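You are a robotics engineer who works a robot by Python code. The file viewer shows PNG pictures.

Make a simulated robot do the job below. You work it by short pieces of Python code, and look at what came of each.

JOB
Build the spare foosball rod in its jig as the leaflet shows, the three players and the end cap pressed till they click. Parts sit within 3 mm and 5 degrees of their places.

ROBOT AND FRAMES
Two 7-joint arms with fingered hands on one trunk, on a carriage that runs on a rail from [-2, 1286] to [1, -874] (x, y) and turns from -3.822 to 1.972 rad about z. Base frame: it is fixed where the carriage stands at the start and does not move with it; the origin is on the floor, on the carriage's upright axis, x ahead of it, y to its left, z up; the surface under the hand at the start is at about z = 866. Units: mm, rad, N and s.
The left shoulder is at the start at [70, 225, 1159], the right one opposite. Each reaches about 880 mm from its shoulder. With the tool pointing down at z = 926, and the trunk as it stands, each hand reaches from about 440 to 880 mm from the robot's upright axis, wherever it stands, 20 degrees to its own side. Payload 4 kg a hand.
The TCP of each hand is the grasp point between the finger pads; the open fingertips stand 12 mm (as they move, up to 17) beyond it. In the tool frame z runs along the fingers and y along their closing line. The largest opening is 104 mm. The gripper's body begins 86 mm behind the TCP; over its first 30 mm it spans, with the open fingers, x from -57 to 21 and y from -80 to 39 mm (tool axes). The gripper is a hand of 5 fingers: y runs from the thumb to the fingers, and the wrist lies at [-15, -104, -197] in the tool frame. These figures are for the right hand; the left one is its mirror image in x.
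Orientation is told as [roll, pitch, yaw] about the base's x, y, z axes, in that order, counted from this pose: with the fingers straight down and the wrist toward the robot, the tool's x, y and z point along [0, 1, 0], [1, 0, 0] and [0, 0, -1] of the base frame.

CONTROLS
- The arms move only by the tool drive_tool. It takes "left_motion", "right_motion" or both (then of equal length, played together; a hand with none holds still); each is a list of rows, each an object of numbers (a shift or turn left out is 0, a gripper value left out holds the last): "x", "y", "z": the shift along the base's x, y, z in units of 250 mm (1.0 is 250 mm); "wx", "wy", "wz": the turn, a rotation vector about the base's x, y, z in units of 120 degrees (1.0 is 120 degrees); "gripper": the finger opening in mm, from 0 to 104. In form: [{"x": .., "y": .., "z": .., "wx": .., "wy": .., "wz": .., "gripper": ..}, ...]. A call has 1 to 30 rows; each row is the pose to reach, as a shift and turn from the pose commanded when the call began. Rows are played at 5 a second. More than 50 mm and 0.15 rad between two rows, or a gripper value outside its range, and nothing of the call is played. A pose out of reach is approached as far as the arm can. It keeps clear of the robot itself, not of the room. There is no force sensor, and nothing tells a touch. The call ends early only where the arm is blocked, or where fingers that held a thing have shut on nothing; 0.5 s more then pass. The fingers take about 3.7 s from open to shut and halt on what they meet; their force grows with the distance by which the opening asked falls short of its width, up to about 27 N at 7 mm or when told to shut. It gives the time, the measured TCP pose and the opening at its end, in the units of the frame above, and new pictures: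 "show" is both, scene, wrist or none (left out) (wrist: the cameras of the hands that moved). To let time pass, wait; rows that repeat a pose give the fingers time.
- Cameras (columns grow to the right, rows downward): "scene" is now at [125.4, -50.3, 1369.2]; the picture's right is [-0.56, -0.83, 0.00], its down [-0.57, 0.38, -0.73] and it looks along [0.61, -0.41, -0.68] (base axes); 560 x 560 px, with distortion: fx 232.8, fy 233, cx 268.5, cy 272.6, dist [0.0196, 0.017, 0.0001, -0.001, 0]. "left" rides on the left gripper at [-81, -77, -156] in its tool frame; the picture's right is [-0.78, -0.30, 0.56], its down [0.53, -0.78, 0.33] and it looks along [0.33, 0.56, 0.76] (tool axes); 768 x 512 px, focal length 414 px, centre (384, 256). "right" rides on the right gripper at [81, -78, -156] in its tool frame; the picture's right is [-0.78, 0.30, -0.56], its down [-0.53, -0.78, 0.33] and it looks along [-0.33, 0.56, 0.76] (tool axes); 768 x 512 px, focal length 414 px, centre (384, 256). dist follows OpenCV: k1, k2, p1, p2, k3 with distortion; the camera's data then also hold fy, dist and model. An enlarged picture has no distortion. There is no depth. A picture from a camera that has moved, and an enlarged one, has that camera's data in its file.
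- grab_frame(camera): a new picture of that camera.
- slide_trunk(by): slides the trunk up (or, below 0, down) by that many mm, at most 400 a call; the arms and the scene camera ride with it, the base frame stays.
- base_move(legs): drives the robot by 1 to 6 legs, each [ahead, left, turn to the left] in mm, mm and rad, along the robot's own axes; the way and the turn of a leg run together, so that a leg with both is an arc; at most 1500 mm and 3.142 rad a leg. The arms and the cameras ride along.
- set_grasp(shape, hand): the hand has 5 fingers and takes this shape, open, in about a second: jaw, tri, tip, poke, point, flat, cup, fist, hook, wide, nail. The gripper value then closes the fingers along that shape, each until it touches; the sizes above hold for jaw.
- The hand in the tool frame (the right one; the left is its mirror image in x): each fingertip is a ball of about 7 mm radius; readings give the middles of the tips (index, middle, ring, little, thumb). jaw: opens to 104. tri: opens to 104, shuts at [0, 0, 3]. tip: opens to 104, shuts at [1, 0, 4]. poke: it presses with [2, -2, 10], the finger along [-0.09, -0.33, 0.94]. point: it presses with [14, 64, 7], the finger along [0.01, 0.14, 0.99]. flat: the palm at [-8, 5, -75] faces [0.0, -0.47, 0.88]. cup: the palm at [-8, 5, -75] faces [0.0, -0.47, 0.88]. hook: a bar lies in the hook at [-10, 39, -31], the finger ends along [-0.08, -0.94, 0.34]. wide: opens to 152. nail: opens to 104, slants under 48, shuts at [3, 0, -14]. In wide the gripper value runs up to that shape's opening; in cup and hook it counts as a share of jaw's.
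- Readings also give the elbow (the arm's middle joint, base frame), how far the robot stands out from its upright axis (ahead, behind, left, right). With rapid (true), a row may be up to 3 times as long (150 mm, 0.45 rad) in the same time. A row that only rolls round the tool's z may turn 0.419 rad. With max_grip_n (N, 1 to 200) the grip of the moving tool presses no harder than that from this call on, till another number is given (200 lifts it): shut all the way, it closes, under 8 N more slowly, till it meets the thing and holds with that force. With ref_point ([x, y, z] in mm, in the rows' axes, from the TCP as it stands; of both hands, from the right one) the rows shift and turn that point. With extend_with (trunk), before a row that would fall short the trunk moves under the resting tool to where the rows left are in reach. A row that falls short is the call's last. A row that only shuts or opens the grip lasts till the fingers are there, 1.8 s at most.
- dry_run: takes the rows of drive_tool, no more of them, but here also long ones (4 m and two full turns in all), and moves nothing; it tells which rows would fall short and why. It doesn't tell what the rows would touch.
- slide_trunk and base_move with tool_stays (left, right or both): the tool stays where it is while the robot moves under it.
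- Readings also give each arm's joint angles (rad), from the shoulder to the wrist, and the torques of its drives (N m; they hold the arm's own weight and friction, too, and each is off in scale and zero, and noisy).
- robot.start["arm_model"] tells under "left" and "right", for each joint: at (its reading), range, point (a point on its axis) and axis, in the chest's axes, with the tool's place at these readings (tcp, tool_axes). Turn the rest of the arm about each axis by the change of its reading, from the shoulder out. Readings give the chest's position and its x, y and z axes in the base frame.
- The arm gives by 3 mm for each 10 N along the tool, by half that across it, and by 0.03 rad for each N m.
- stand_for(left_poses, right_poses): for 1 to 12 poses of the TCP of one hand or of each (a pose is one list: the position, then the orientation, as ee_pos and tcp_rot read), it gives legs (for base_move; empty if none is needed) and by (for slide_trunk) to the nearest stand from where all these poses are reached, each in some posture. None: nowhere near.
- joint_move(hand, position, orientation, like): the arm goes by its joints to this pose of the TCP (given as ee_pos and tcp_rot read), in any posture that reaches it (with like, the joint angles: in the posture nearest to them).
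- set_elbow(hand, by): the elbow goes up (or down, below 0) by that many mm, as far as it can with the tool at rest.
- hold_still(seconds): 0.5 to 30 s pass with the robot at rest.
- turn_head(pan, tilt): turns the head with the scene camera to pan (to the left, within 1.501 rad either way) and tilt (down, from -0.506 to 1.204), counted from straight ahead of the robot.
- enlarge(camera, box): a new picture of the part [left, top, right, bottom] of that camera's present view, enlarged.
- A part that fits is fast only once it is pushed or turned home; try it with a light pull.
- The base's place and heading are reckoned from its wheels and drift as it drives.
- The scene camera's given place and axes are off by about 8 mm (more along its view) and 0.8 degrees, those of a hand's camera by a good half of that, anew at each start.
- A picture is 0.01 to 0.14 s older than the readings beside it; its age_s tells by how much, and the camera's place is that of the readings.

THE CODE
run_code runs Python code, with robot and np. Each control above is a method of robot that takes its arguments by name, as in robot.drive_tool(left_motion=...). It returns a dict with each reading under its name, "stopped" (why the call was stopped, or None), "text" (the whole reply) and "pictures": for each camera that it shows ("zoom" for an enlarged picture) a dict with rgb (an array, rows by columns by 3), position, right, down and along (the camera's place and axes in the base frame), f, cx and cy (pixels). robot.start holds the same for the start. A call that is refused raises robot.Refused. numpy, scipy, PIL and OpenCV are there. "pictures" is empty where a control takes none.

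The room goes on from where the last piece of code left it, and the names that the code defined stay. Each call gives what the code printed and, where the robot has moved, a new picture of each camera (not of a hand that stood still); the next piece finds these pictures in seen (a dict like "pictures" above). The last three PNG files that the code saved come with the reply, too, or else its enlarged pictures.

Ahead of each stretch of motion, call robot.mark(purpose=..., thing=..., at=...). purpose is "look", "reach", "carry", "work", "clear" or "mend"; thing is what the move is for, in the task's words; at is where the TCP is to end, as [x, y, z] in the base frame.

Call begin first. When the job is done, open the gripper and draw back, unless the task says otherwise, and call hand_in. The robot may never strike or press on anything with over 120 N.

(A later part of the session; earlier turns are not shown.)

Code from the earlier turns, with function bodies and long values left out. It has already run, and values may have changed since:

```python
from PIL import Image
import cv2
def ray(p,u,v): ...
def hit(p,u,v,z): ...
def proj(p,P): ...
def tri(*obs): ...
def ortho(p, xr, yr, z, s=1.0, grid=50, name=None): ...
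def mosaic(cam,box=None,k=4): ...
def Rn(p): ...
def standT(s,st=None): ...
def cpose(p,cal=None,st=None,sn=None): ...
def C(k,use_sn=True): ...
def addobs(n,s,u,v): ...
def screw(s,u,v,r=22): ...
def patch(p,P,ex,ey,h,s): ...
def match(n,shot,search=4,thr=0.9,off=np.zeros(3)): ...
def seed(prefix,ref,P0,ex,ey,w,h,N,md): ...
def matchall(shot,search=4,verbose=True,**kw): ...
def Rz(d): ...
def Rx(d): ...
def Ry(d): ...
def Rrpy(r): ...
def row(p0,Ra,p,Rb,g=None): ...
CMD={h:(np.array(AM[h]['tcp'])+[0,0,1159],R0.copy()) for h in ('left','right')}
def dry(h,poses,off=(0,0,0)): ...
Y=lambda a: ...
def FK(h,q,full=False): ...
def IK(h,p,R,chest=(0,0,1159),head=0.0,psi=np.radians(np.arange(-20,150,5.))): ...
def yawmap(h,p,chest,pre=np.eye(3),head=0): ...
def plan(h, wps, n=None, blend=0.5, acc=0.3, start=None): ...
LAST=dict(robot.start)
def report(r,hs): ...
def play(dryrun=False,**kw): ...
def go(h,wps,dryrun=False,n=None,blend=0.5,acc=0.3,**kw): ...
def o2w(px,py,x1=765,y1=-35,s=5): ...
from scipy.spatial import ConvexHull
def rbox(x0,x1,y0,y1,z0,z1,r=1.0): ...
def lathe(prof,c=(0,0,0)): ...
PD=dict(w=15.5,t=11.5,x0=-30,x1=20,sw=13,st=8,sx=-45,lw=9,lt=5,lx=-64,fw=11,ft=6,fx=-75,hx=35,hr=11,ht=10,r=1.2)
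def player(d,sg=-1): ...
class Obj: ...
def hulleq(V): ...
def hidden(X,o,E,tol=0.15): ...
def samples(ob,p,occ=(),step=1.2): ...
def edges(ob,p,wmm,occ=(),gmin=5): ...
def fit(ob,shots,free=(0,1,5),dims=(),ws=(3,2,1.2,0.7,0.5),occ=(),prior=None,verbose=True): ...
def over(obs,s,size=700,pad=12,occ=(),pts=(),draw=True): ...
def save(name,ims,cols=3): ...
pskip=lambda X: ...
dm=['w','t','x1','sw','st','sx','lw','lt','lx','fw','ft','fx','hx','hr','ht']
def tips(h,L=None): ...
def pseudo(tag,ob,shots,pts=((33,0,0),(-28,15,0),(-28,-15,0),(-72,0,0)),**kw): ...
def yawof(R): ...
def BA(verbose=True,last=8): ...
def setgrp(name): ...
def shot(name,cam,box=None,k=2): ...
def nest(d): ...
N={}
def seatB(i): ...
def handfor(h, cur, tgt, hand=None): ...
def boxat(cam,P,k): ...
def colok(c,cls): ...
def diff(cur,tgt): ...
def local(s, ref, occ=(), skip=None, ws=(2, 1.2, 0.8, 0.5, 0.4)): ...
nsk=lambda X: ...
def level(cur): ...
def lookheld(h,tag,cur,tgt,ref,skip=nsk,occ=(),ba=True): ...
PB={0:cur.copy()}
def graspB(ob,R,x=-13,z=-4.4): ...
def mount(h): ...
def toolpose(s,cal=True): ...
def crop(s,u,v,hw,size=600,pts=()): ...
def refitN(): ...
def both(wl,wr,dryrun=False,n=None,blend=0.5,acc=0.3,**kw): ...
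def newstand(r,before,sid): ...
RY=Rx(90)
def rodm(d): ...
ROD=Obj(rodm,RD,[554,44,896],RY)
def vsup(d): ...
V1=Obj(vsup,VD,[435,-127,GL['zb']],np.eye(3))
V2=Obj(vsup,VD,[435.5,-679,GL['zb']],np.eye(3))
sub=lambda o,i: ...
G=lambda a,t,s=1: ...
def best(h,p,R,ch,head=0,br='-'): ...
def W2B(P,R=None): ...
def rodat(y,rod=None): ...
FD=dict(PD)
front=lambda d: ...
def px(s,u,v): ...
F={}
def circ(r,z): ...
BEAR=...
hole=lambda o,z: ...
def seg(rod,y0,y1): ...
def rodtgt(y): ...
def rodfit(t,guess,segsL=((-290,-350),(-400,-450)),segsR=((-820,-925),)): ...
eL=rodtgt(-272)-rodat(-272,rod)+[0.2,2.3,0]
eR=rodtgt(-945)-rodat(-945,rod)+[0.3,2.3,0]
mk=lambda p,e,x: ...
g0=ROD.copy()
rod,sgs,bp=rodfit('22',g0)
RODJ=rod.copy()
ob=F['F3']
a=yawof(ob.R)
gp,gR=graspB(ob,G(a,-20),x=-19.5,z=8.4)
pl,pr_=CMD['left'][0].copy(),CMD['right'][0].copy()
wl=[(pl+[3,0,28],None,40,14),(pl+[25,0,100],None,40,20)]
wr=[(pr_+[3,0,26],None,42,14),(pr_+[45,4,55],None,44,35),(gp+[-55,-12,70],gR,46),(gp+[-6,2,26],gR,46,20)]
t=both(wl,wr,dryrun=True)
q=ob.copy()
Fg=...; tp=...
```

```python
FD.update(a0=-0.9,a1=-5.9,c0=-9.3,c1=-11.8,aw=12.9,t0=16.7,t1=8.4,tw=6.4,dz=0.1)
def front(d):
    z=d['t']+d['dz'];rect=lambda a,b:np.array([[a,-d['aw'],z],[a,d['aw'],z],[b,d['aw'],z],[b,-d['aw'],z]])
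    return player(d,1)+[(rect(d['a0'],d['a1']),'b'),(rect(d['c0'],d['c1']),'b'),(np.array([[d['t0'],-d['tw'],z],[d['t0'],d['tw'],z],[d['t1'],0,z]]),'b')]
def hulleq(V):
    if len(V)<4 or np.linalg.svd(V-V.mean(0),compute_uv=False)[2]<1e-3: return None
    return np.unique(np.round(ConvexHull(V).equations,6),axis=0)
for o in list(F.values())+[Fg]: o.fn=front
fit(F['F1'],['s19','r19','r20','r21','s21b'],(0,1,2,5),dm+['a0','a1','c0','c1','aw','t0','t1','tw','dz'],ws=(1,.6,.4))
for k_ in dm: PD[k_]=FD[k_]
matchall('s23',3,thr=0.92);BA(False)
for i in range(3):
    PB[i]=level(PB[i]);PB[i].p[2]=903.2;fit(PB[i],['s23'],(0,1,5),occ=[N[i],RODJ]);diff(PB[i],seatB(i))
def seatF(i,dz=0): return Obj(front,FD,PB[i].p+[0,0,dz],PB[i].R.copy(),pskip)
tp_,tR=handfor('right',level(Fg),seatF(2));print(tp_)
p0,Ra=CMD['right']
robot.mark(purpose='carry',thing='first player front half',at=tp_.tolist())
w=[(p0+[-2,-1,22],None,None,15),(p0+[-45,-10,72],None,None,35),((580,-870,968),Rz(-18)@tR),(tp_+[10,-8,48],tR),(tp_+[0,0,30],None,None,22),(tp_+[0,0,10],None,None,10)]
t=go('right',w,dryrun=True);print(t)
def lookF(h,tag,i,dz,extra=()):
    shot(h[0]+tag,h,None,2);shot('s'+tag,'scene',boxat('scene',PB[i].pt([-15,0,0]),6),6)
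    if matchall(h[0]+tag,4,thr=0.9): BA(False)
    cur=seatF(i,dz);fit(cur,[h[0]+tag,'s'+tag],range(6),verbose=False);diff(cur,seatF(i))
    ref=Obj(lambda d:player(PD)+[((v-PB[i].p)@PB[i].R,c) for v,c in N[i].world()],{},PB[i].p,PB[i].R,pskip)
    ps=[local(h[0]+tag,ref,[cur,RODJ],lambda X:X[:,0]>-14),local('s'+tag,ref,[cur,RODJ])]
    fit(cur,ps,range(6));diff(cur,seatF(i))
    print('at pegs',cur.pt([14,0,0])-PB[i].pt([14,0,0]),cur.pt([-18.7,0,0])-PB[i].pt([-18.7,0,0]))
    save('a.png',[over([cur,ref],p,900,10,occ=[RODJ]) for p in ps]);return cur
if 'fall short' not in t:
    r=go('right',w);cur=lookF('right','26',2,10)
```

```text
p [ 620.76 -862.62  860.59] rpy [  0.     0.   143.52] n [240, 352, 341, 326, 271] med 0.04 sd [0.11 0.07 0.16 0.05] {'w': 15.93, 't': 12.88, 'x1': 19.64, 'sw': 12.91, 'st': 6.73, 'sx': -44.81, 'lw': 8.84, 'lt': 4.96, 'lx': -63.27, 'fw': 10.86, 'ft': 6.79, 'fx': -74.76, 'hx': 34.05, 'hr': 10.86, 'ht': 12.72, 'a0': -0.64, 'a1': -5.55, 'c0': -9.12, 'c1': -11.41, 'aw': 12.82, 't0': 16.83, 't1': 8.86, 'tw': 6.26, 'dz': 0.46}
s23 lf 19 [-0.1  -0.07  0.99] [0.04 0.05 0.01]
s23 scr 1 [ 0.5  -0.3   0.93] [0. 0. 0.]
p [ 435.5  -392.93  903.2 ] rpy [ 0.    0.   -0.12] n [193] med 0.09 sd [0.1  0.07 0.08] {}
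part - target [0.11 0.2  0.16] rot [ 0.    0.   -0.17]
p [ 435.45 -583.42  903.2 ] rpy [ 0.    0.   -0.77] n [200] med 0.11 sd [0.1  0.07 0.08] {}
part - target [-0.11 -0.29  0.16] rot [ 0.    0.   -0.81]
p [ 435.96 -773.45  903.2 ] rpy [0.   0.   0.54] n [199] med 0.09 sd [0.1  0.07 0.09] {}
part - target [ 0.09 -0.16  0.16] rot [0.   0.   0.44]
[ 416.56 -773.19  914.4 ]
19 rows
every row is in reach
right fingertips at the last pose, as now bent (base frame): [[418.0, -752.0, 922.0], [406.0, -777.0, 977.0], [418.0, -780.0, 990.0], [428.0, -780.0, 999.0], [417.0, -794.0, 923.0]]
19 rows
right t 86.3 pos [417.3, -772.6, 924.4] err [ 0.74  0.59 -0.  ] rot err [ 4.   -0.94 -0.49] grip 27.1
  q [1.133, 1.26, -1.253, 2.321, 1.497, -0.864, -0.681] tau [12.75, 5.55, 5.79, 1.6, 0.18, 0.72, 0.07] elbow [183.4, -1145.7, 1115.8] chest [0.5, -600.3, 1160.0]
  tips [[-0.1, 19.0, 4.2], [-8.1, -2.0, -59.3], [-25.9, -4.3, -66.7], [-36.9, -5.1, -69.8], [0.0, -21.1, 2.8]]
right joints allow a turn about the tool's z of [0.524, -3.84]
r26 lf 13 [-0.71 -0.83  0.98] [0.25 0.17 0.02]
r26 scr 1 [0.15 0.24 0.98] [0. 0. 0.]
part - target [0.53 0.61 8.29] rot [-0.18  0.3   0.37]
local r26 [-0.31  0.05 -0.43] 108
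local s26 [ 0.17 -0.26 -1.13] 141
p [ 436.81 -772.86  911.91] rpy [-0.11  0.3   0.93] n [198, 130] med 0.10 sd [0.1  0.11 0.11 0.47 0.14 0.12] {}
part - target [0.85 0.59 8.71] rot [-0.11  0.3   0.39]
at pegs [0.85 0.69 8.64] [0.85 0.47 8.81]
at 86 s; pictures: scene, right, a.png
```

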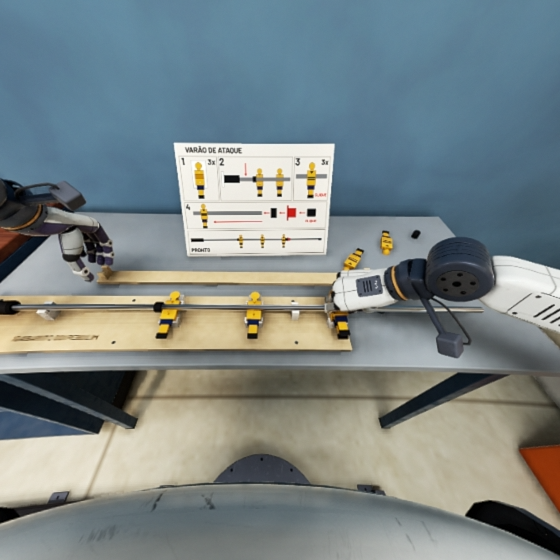

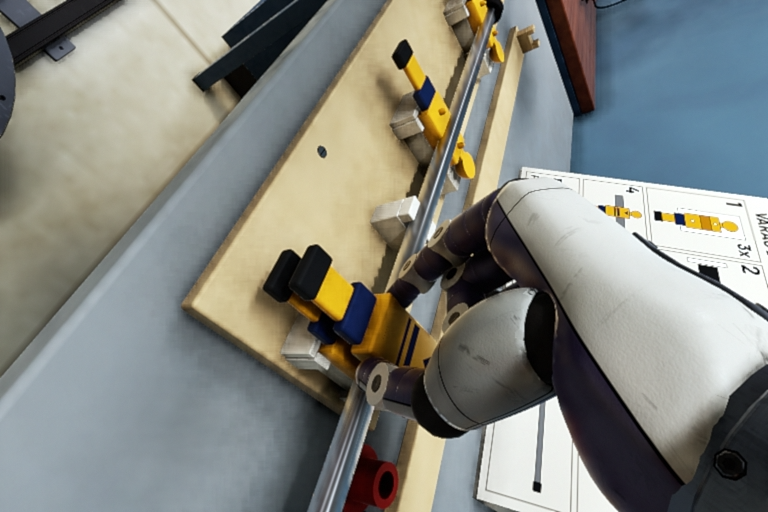

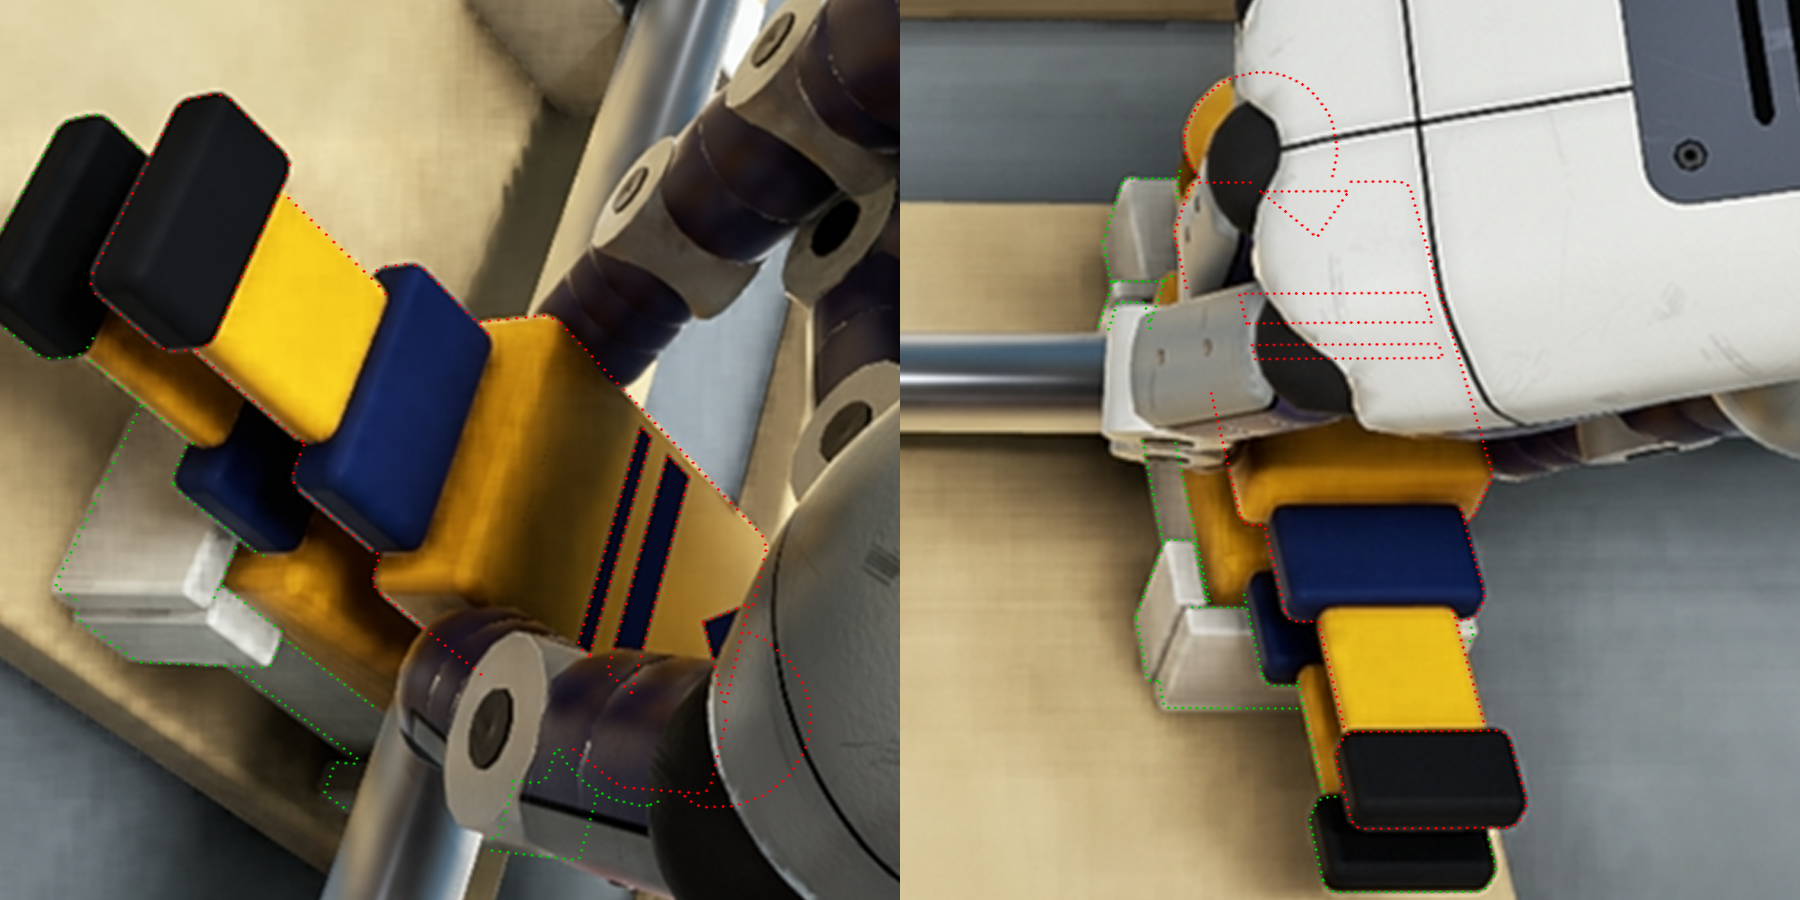

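```python
c2=level(cur);c2.p+=[-0.25,0,0.3]
tp_,tR=handfor('right',c2,seatF(2))
r=go('right',[(tp_+[0,0,7],tR,None,3),(tp_+[0,0,1.0],tR,None,2.5)],blend=0.2,acc=0.6)
cur=lookF('right','27',2,2)
```

```text
5 rows
right t 87.5 pos [416.0, -773.2, 916.4] err [0.04 0.44 0.01] rot err [ 5.98 -2.   -2.62] grip 27.1
  q [1.114, 1.262, -1.264, 2.323, 1.466, -0.846, -0.668] tau [12.68, 4.64, 5.61, 1.66, 0.22, 0.66, 0.12] elbow [183.1, -1145.4, 1111.4] chest [0.5, -600.3, 1160.0]
  tips [[-0.1, 19.0, 4.2], [-8.1, -2.0, -59.3], [-25.9, -4.3, -66.7], [-36.9, -5.1, -69.8], [0.0, -21.1, 2.8]]
right joints allow a turn about the tool's z of [0.524, -3.84]
r27 lf 15 [-1.42 -0.58  0.99] [0.41 0.24 0.02]
r27 scr 1 [0.4  0.68 0.98] [0. 0. 0.]
part - target [ 0.09 -0.04  0.64] rot [ 0.16 -0.92 -0.09]
local r27 [-0.22 -0.19 -0.64] 94
local s27 [ 0.02 -0.18 -1.17] 140
p [ 436.13 -773.42  904.57] rpy [ 0.07 -0.81  0.46] n [197, 116] med 0.08 sd [0.1  0.11 0.11 0.49 0.14 0.13] {}
part - target [0.16 0.03 1.37] rot [ 0.08 -0.81 -0.08]
at pegs [0.16 0.02 1.57] [0.16 0.06 1.11]
at 88 s; pictures: scene, right, a.png
```

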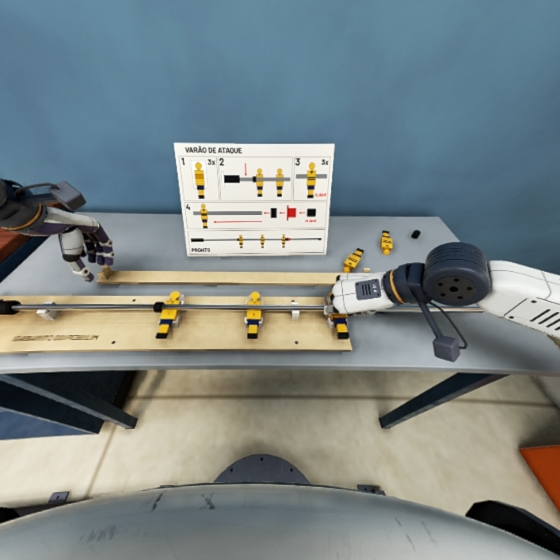

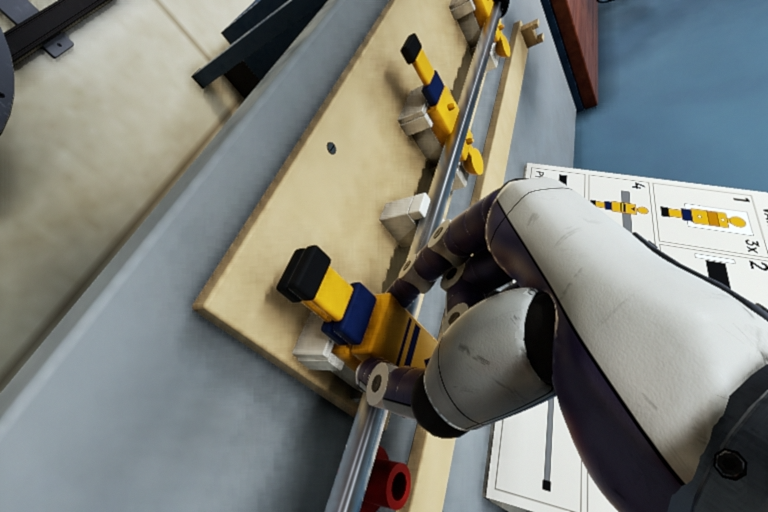

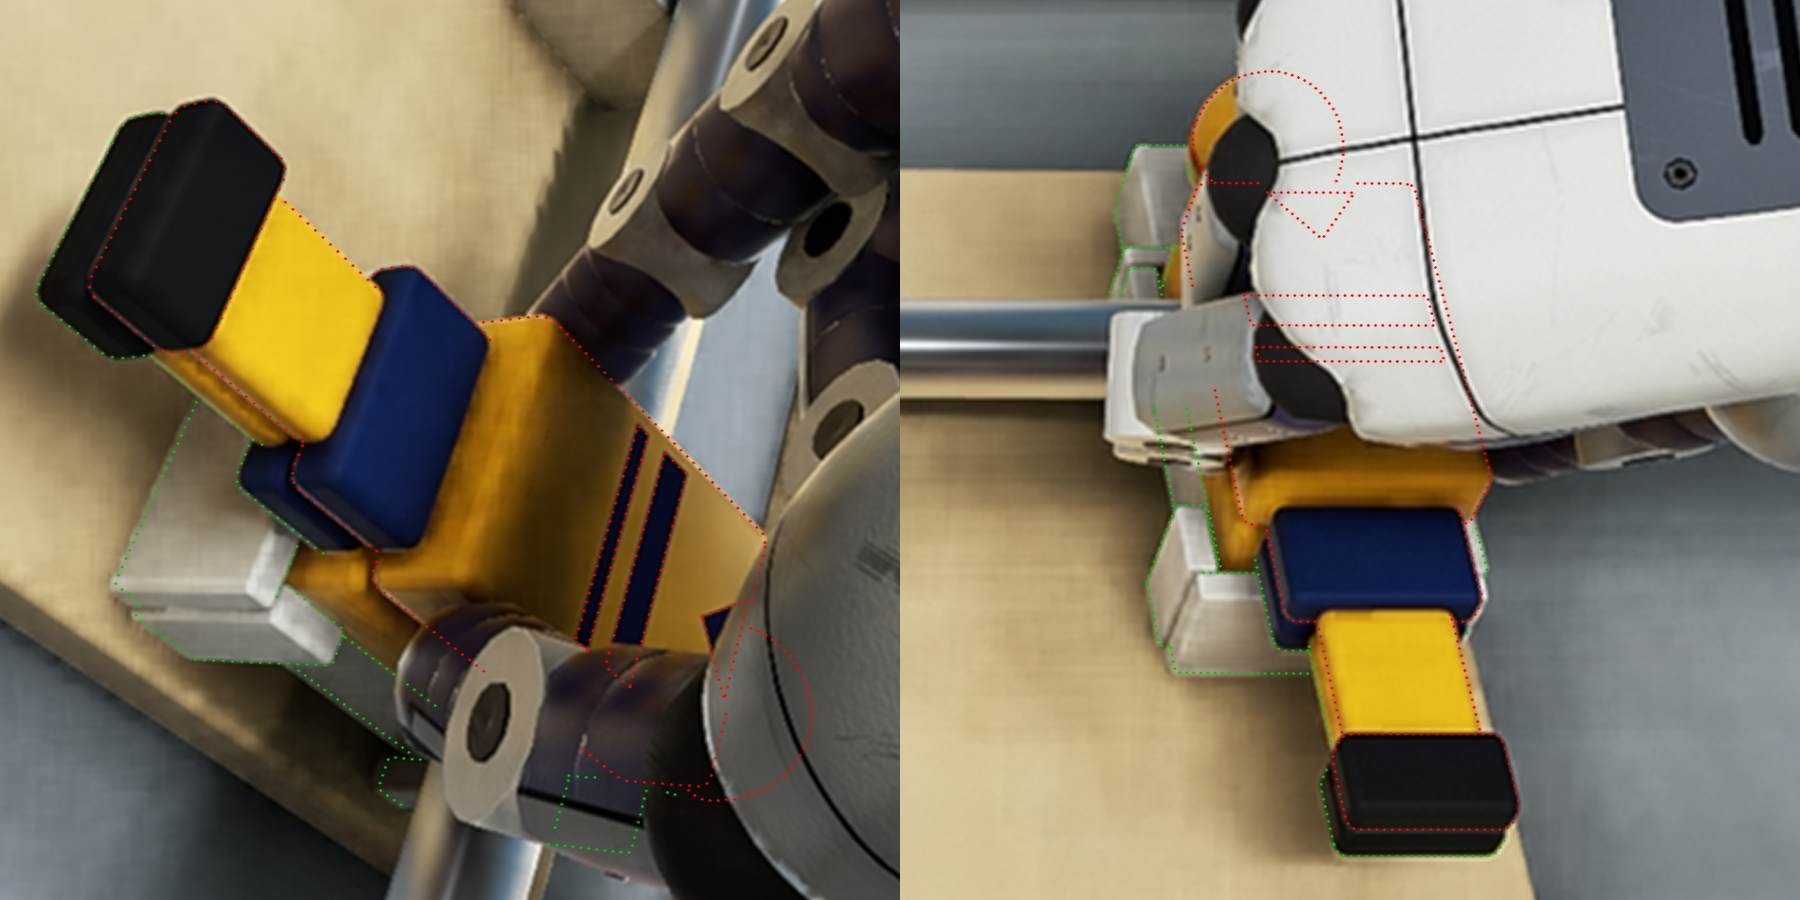

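```python
def pressprep(h,i,Rv):
    p0,Ra=CMD[h];P,R=W2B(PB[i].pt([-2.5,0,13+11]),PB[i].R@Rv)
    robot.mark(purpose='work',thing='player front half',at=P.tolist())
    play(**{h:[(p0,Ra,38)]})
    go(h,[(p0+[0,0,18],Ra,38,10),(P+[0,0,8],R,0,8)],max_grip_n=200)
    return P,R
PP,PR=pressprep('right',2,Y(90))
cur=lookF('right','28',2,1.5)
```

```text
right t 88.9 pos [416.1, -773.2, 916.3] err [ 0.14  0.44 -0.09] rot err [ 5.98 -2.   -2.62] grip 37.7
  q [1.114, 1.262, -1.264, 2.323, 1.466, -0.846, -0.668] tau [13.14, 4.96, 5.81, 1.73, 0.23, 0.65, 0.09] elbow [183.1, -1145.4, 1111.4] chest [0.6, -600.3, 1160.0]
  tips [[0.2, 25.3, 4.1], [-7.9, -2.5, -48.8], [-24.5, -7.2, -56.9], [-36.8, -8.6, -63.1], [0.0, -26.8, 2.5]]
right joints allow a turn about the tool's z of [0.524, -3.84]
12 rows
right t 91.8 pos [434.4, -772.5, 935.6] err [0.72 1.04 0.4 ] rot err [ 4.03 -3.97 -0.94] grip 0.0
  q [1.21, 1.084, -1.216, 2.028, 1.852, -1.168, -0.738] tau [17.96, 4.2, 6.55, 1.62, 0.49, 0.52, 0.11] elbow [236.5, -1119.9, 1103.3] chest [0.5, -600.2, 1160.0]
  tips [[1.8, 1.8, 2.8], [-9.6, -3.5, -49.1], [-24.5, -7.2, -56.9], [-35.1, -9.0, -63.4], [0.2, -9.1, 2.4]]
right joints allow a turn about the tool's z of [2.967, -2.793]
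r28 lf 12 [-1.55  0.41  0.99] [0.12 0.12 0.01]
r28 scr 2 [0.44 0.61 0.97] [0.09 0.3  0.02]
part - target [-0.08 -0.25  0.8 ] rot [-0.31 -0.11 -0.58]
local r28 [-0.33  0.14 -1.34] 97
local s28 [ 0.12 -0.14 -1.21] 142
p [ 436.11 -773.61  904.78] rpy [-0.01  0.07  0.01] n [212, 225] med 0.09 sd [0.06 0.09 0.15 0.52 0.19 0.1 ] {}
part - target [ 0.15 -0.16  1.58] rot [-0.01  0.07 -0.53]
at pegs [ 0.15 -0.29  1.57] [0.15 0.01 1.61]
at 92 s; pictures: scene, right, a.png
```

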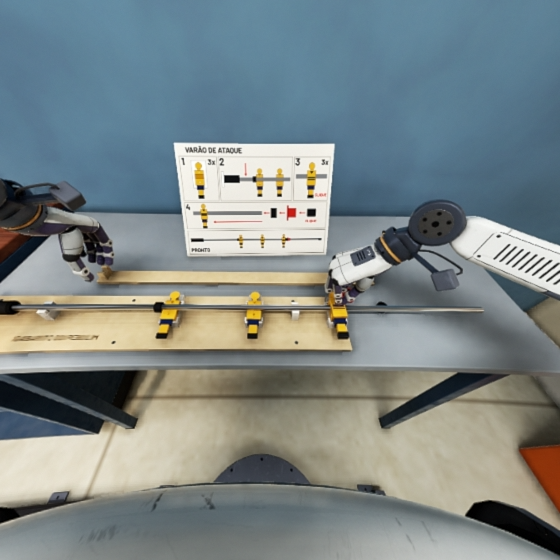

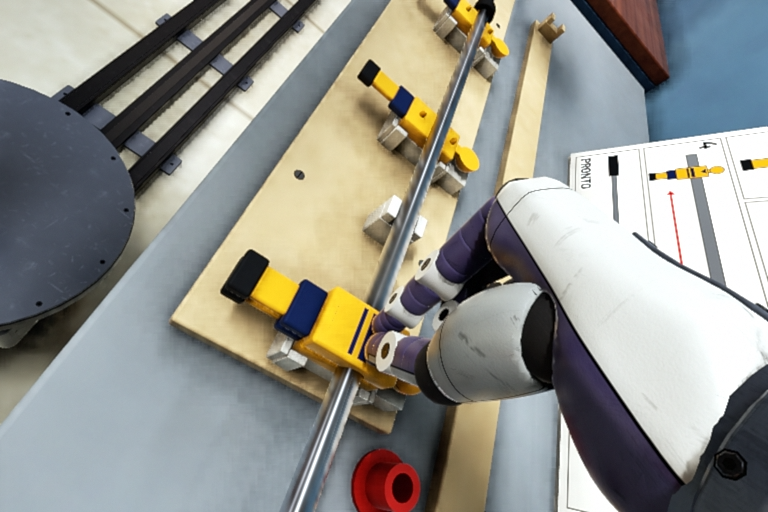

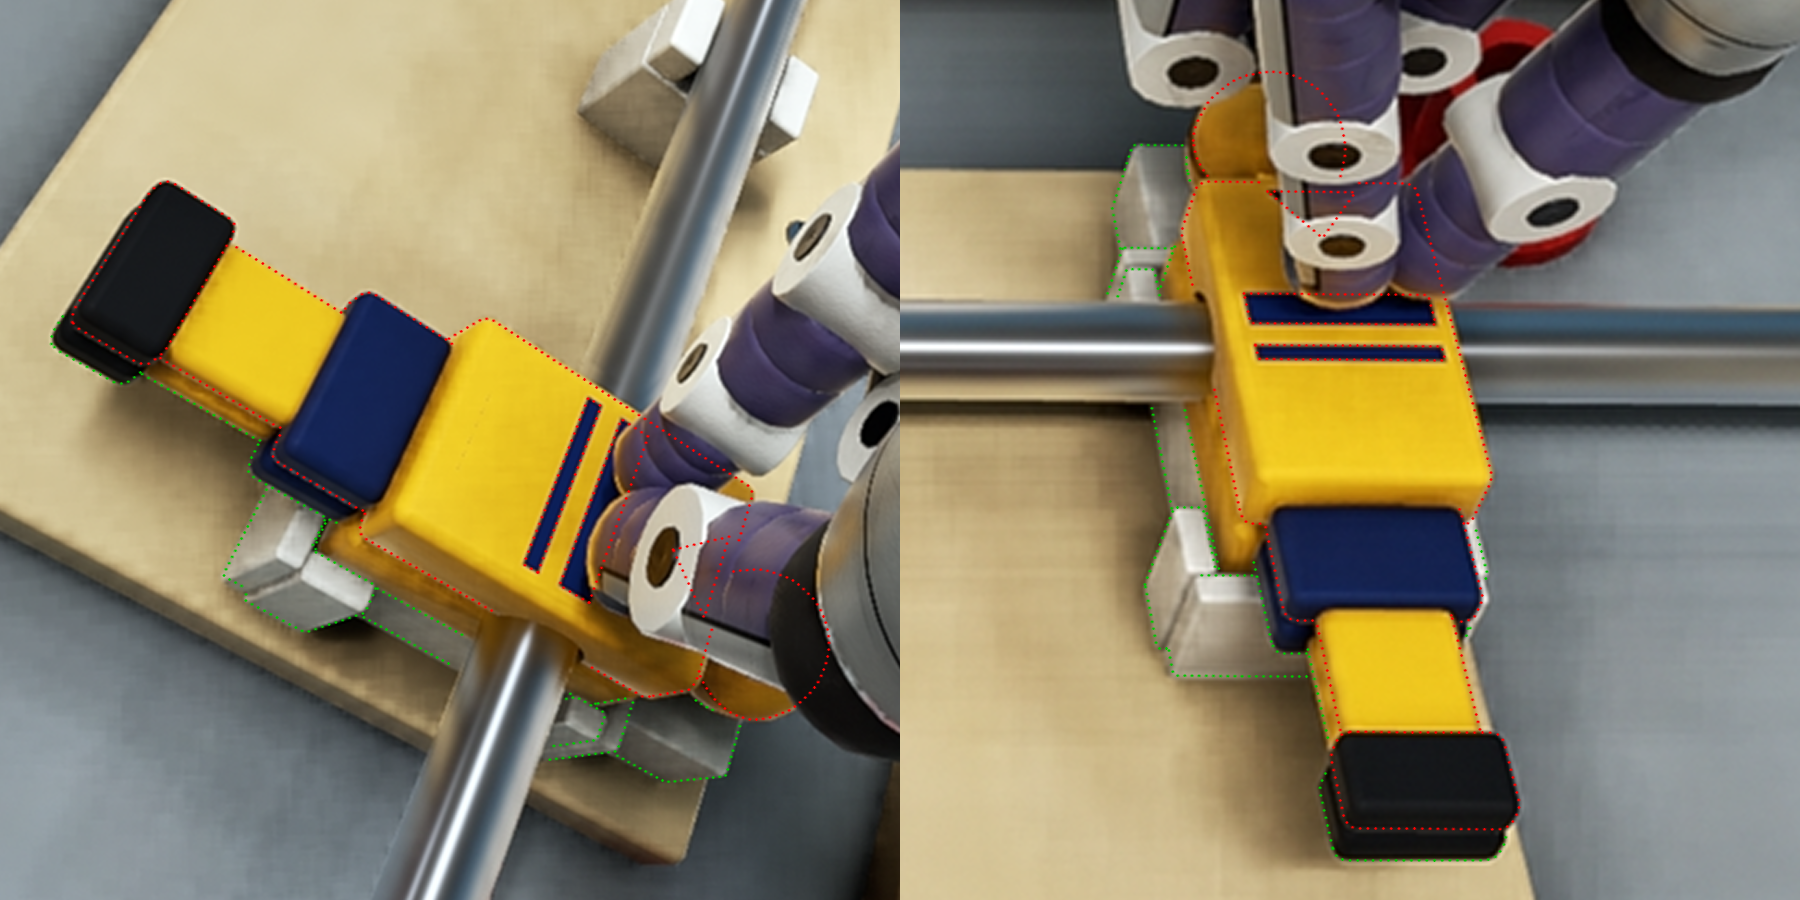

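```python
def force(h,L0,L1):
    q=np.array(L1[h+'_joint angles']);P,T,pts,axs=FK(h,q,True);J=np.cross(axs,(P-pts)/1000)
    dt=np.array(L1[h+'_joint torques'])-L0[h+'_joint torques'];w=1/np.array([1,1,.5,.5,.15,.15,.1])
    return -np.linalg.lstsq(J*w[:,None],dt*w,rcond=None)[0]
L0=dict(LAST)
r=go('right',[(PP+[0.5,3,1.5],PR,None,4),(PP+[0.5,3,-13],PR,None,3)],blend=0.2,acc=0.6)
print('force on hand',force('right',L0,LAST))
cur=lookF('right','29',2,0.5)
```

```text
9 rows
right t 94.3 pos [433.1, -768.6, 927.7] err [-1.08  1.94 13.5 ] rot err [  5.1  -13.96  -3.97] grip 0.0
  q [1.187, 1.077, -1.222, 2.028, 1.827, -1.143, -0.738] tau [4.71, 3.27, -1.6, -0.05, -1.03, -0.58, -0.23] elbow [235.7, -1118.0, 1097.0] chest [-1.9, -600.4, 1160.9]
  tips [[3.1, 2.3, 3.9], [-9.5, -3.1, -56.9], [-25.1, -5.1, -64.1], [-37.4, -5.9, -69.5], [-4.9, -5.0, 2.1]]
right joints allow a turn about the tool's z of [2.967, -2.793]
force on hand [-1.11 -4.5  27.09]
r29 lf 11 [-0.78 -0.68  0.99] [0.07 0.06 0.01]
r29 scr 2 [-1.83 -0.91  0.97] [0.76 0.24 0.02]
part - target [ 0.    0.57 -0.36] rot [ 0.99  0.42 -0.78]
local r29 [-0.77  0.58 -0.07] 76
local s29 [ 0.06  0.34 -0.67] 135
p [ 436.42 -773.46  903.03] rpy [ 1.09  0.15 -0.24] n [195, 189] med 0.12 sd [0.08 0.11 0.17 0.69 0.21 0.12] {}
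part - target [ 0.46 -0.01 -0.17] rot [ 1.09  0.16 -0.78]
at pegs [ 0.46 -0.2  -0.21] [ 0.46  0.24 -0.12]
at 94 s; pictures: scene, right, a.png
```

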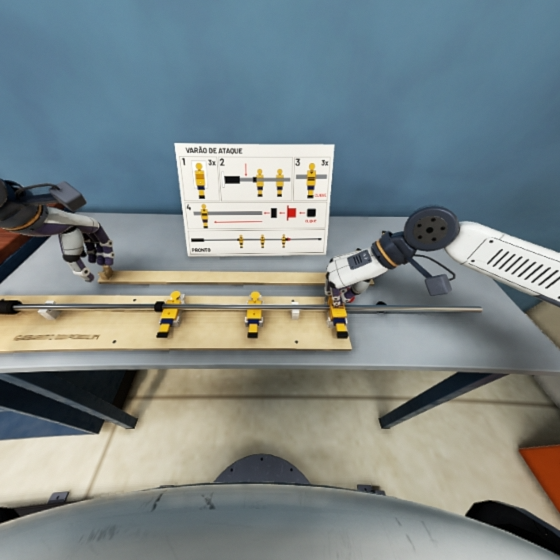

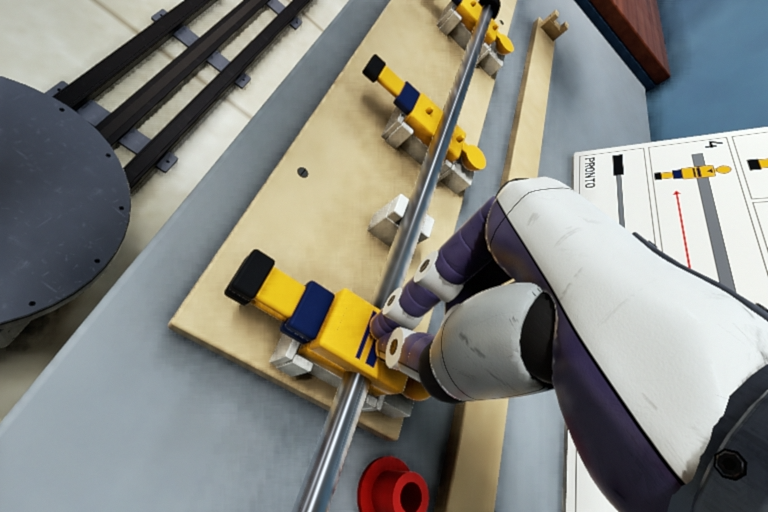

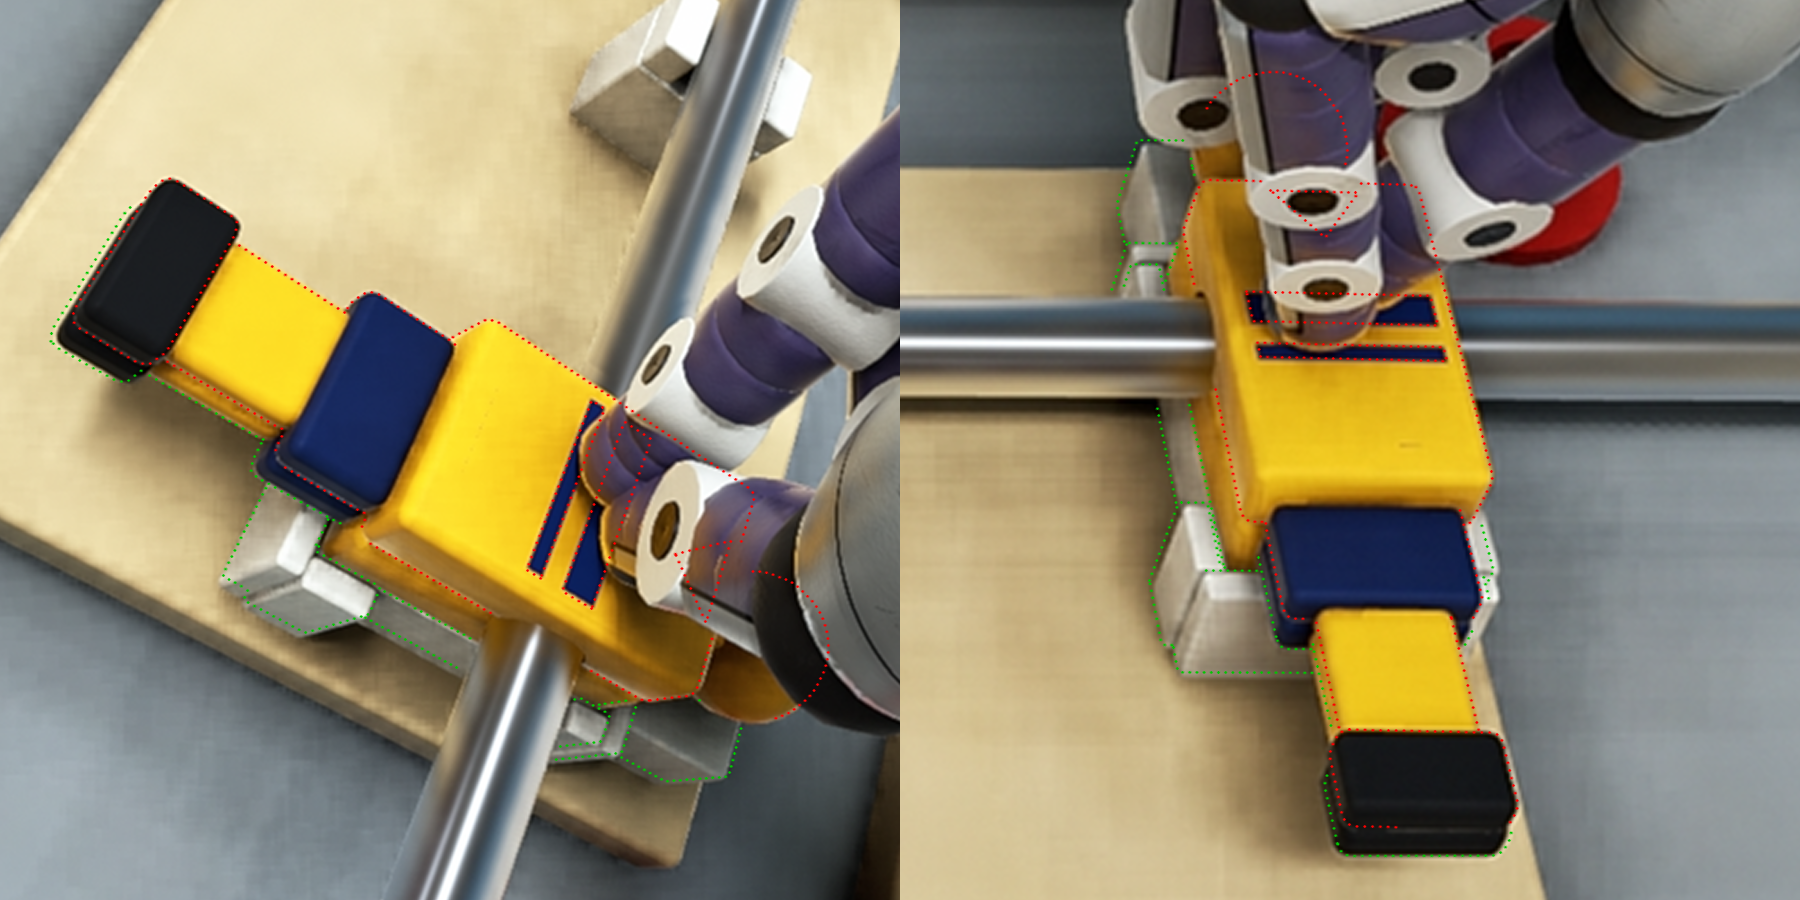

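```python
r=go('right',[(PP+[0.5,3,4],PR,0,6),(PP+[-16,0,12],PR,40,3.2)],blend=0.3,acc=0.6)
cur=lookF('right','30',2,0.2)
def zoomat(cam,P,k=6):
    b=boxat(cam,P,k);return robot.enlarge(camera=cam,box=[int(x) for x in b])['pictures']['zoom']['rgb']
Image.fromarray(np.hstack([zoomat('right',PB[2].pt([-50,-10,0]),5),zoomat('right',PB[2].pt([-8,-16,0]),5)])).save('b.png')
```

```text
11 rows
right t 96.9 pos [418.1, -774.0, 938.7] err [ 0.42 -0.46 -0.5 ] rot err [ 4.02 -2.97 -2.94] grip 37.0
  q [1.222, 1.121, -1.232, 2.089, 1.855, -1.147, -0.712] tau [16.8, 3.52, 6.33, 1.19, 0.53, 0.42, 0.06] elbow [226.6, -1125.2, 1108.3] chest [0.2, -601.0, 1159.4]
  tips [[-0.3, 26.8, 4.2], [-9.3, -4.2, -46.9], [-24.7, -7.5, -55.0], [-36.3, -8.0, -62.1], [-0.6, -28.0, 3.3]]
right joints allow a turn about the tool's z of [2.967, -2.793]
r30 lf 11 [1.59 0.89 0.99] [0.15 0.04 0.01]
r30 scr 2 [2.13 0.64 0.97] [0.77 0.21 0.02]
part - target [ 0.06  0.49 -0.38] rot [-0.12  0.07 -1.  ]
local r30 [-0.28  0.53 -0.01] 89
local s30 [-0.06  0.69 -0.46] 132
p [ 436.12 -773.69  903.19] rpy [-0.13  0.1  -0.46] n [253, 247] med 0.10 sd [0.07 0.09 0.11 0.5  0.16 0.1 ] {}
part - target [ 0.15 -0.24 -0.01] rot [-0.13  0.1  -1.  ]
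at pegs [ 0.15 -0.48 -0.03] [0.15 0.09 0.03]
at 97 s; pictures: scene, right, a.png, b.png
```

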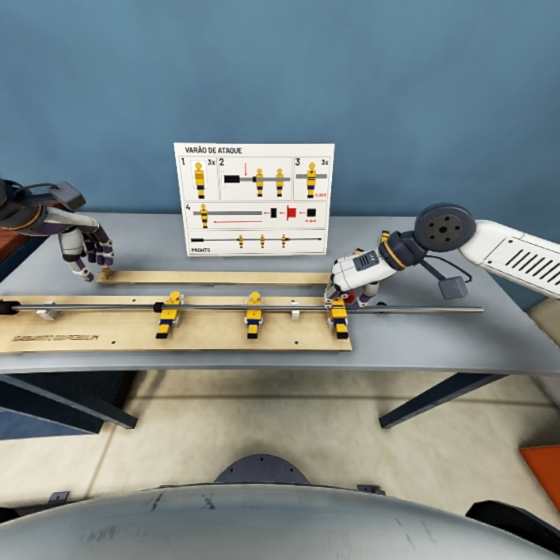

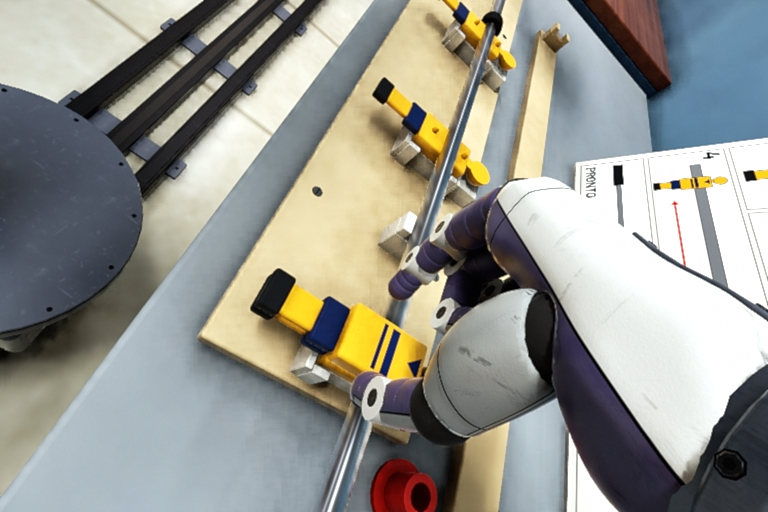

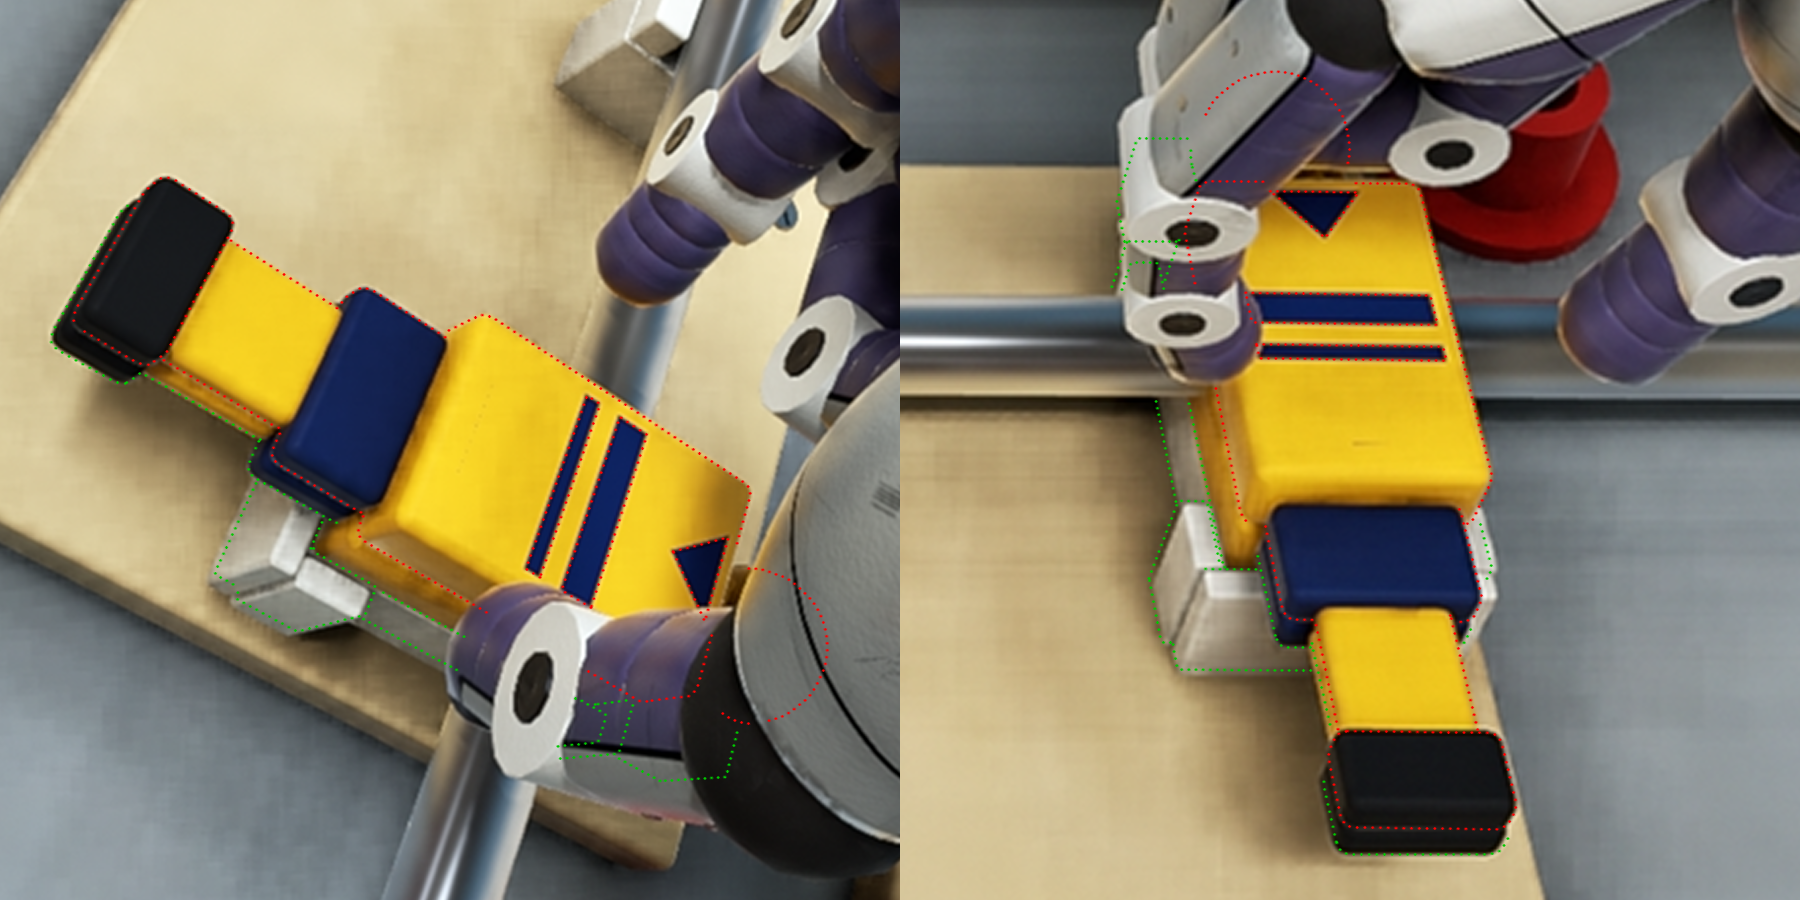

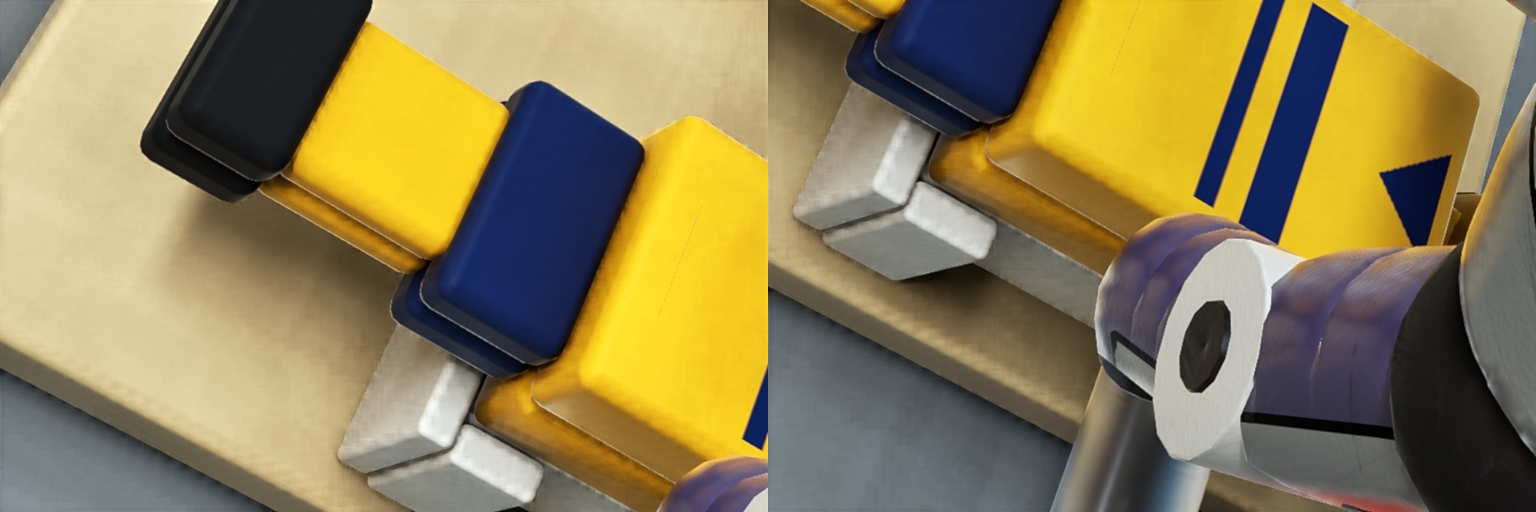

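```python
PF={2:cur.copy()}
gp,gR=graspB(level(cur),G(yawof(cur.R),0),x=-18.5,z=8.0)
r=go('right',[(gp+[0,0,14],gR,42,10),(gp,gR,42,8)])
r=play(right=[(gp,gR,24)],max_grip_n=12)
L0=dict(LAST)
shot('r31a','right',[192,160,576,416],2)
r=go('right',[(gp+[0,0,3.5],gR,None,2)],acc=0.6)
print(force('right',L0,LAST))
shot('r31','right',None,2);shot('s31','scene',boxat('scene',PB[2].pt([-15,0,0]),6),6);matchall('r31');BA(False)
cur=seatF(2,1.5);fit(cur,['r31','s31'],range(6));diff(cur,seatF(2))
bk=Obj(player,PD,cur.p,cur.R,pskip)
save('a.png',[over([cur,bk,N[2]],s,900,10,occ=[RODJ]) for s in ('r31','s31')])
```

```text
7 rows
right t 98.7 pos [419.0, -773.8, 915.0] err [ 0.87 -0.26  0.41] rot err [ 3.   -0.02  3.48] grip 39.0
  q [1.171, 1.121, -1.253, 2.084, 1.812, -1.101, -0.724] tau [15.84, 4.3, 6.24, 1.79, 0.45, 0.51, 0.06] elbow [227.4, -1124.0, 1101.1] chest [0.3, -601.0, 1159.4]
  tips [[-0.7, 27.7, 3.9], [-9.3, -4.2, -46.9], [-24.7, -7.5, -55.0], [-36.3, -8.0, -62.1], [0.8, -29.2, 3.2]]
right joints allow a turn about the tool's z of [2.967, -2.793]
right t 100.1 pos [419.0, -773.4, 914.5] err [ 0.87  0.14 -0.09] rot err [ 3.   -0.02  3.48] grip 28.3
  q [1.171, 1.121, -1.253, 2.084, 1.81, -1.1, -0.724] tau [16.84, 4.73, 6.79, 1.51, 0.45, 0.36, 0.11] elbow [226.2, -1124.5, 1103.6] chest [0.4, -600.7, 1159.4]
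  tips [[1.1, 20.6, 4.3], [-9.8, -4.4, -52.8], [-25.5, -6.7, -60.5], [-35.8, -7.3, -66.8], [0.1, -20.8, 3.0]]
right joints allow a turn about the tool's z of [2.967, -2.793]
4 rows
right t 101.2 pos [418.5, -773.4, 917.8] err [ 0.37  0.14 -0.29] rot err [ 3.   -0.02  3.48] grip 28.4
  q [1.176, 1.119, -1.25, 2.084, 1.815, -1.107, -0.721] tau [18.11, 4.05, 6.99, 1.88, 0.68, 0.41, 0.13] elbow [223.5, -1126.0, 1102.2] chest [0.5, -600.9, 1159.4]
  tips [[1.1, 20.6, 4.3], [-9.4, -3.2, -59.1], [-24.9, -5.3, -65.6], [-36.9, -5.7, -70.7], [0.1, -20.8, 3.0]]
right joints allow a turn about the tool's z of [2.967, -2.793]
[ 0.57 -0.32 -1.45]
r31 lf 10 [ 0.44 -0.58  0.99] [0.08 0.04 0.01]
r31 scr 2 [-0.68 -0.94  0.95] [0.49 0.62 0.04]
p [ 435.69 -773.92  904.62] rpy [-0.18  4.4  -0.01] n [209, 220] med 0.08 sd [0.07 0.11 0.13 0.52 0.16 0.12] {}
part - target [-0.27 -0.47  1.42] rot [-0.2   4.4  -0.54]
at 101 s; pictures: scene, right, a.png
```

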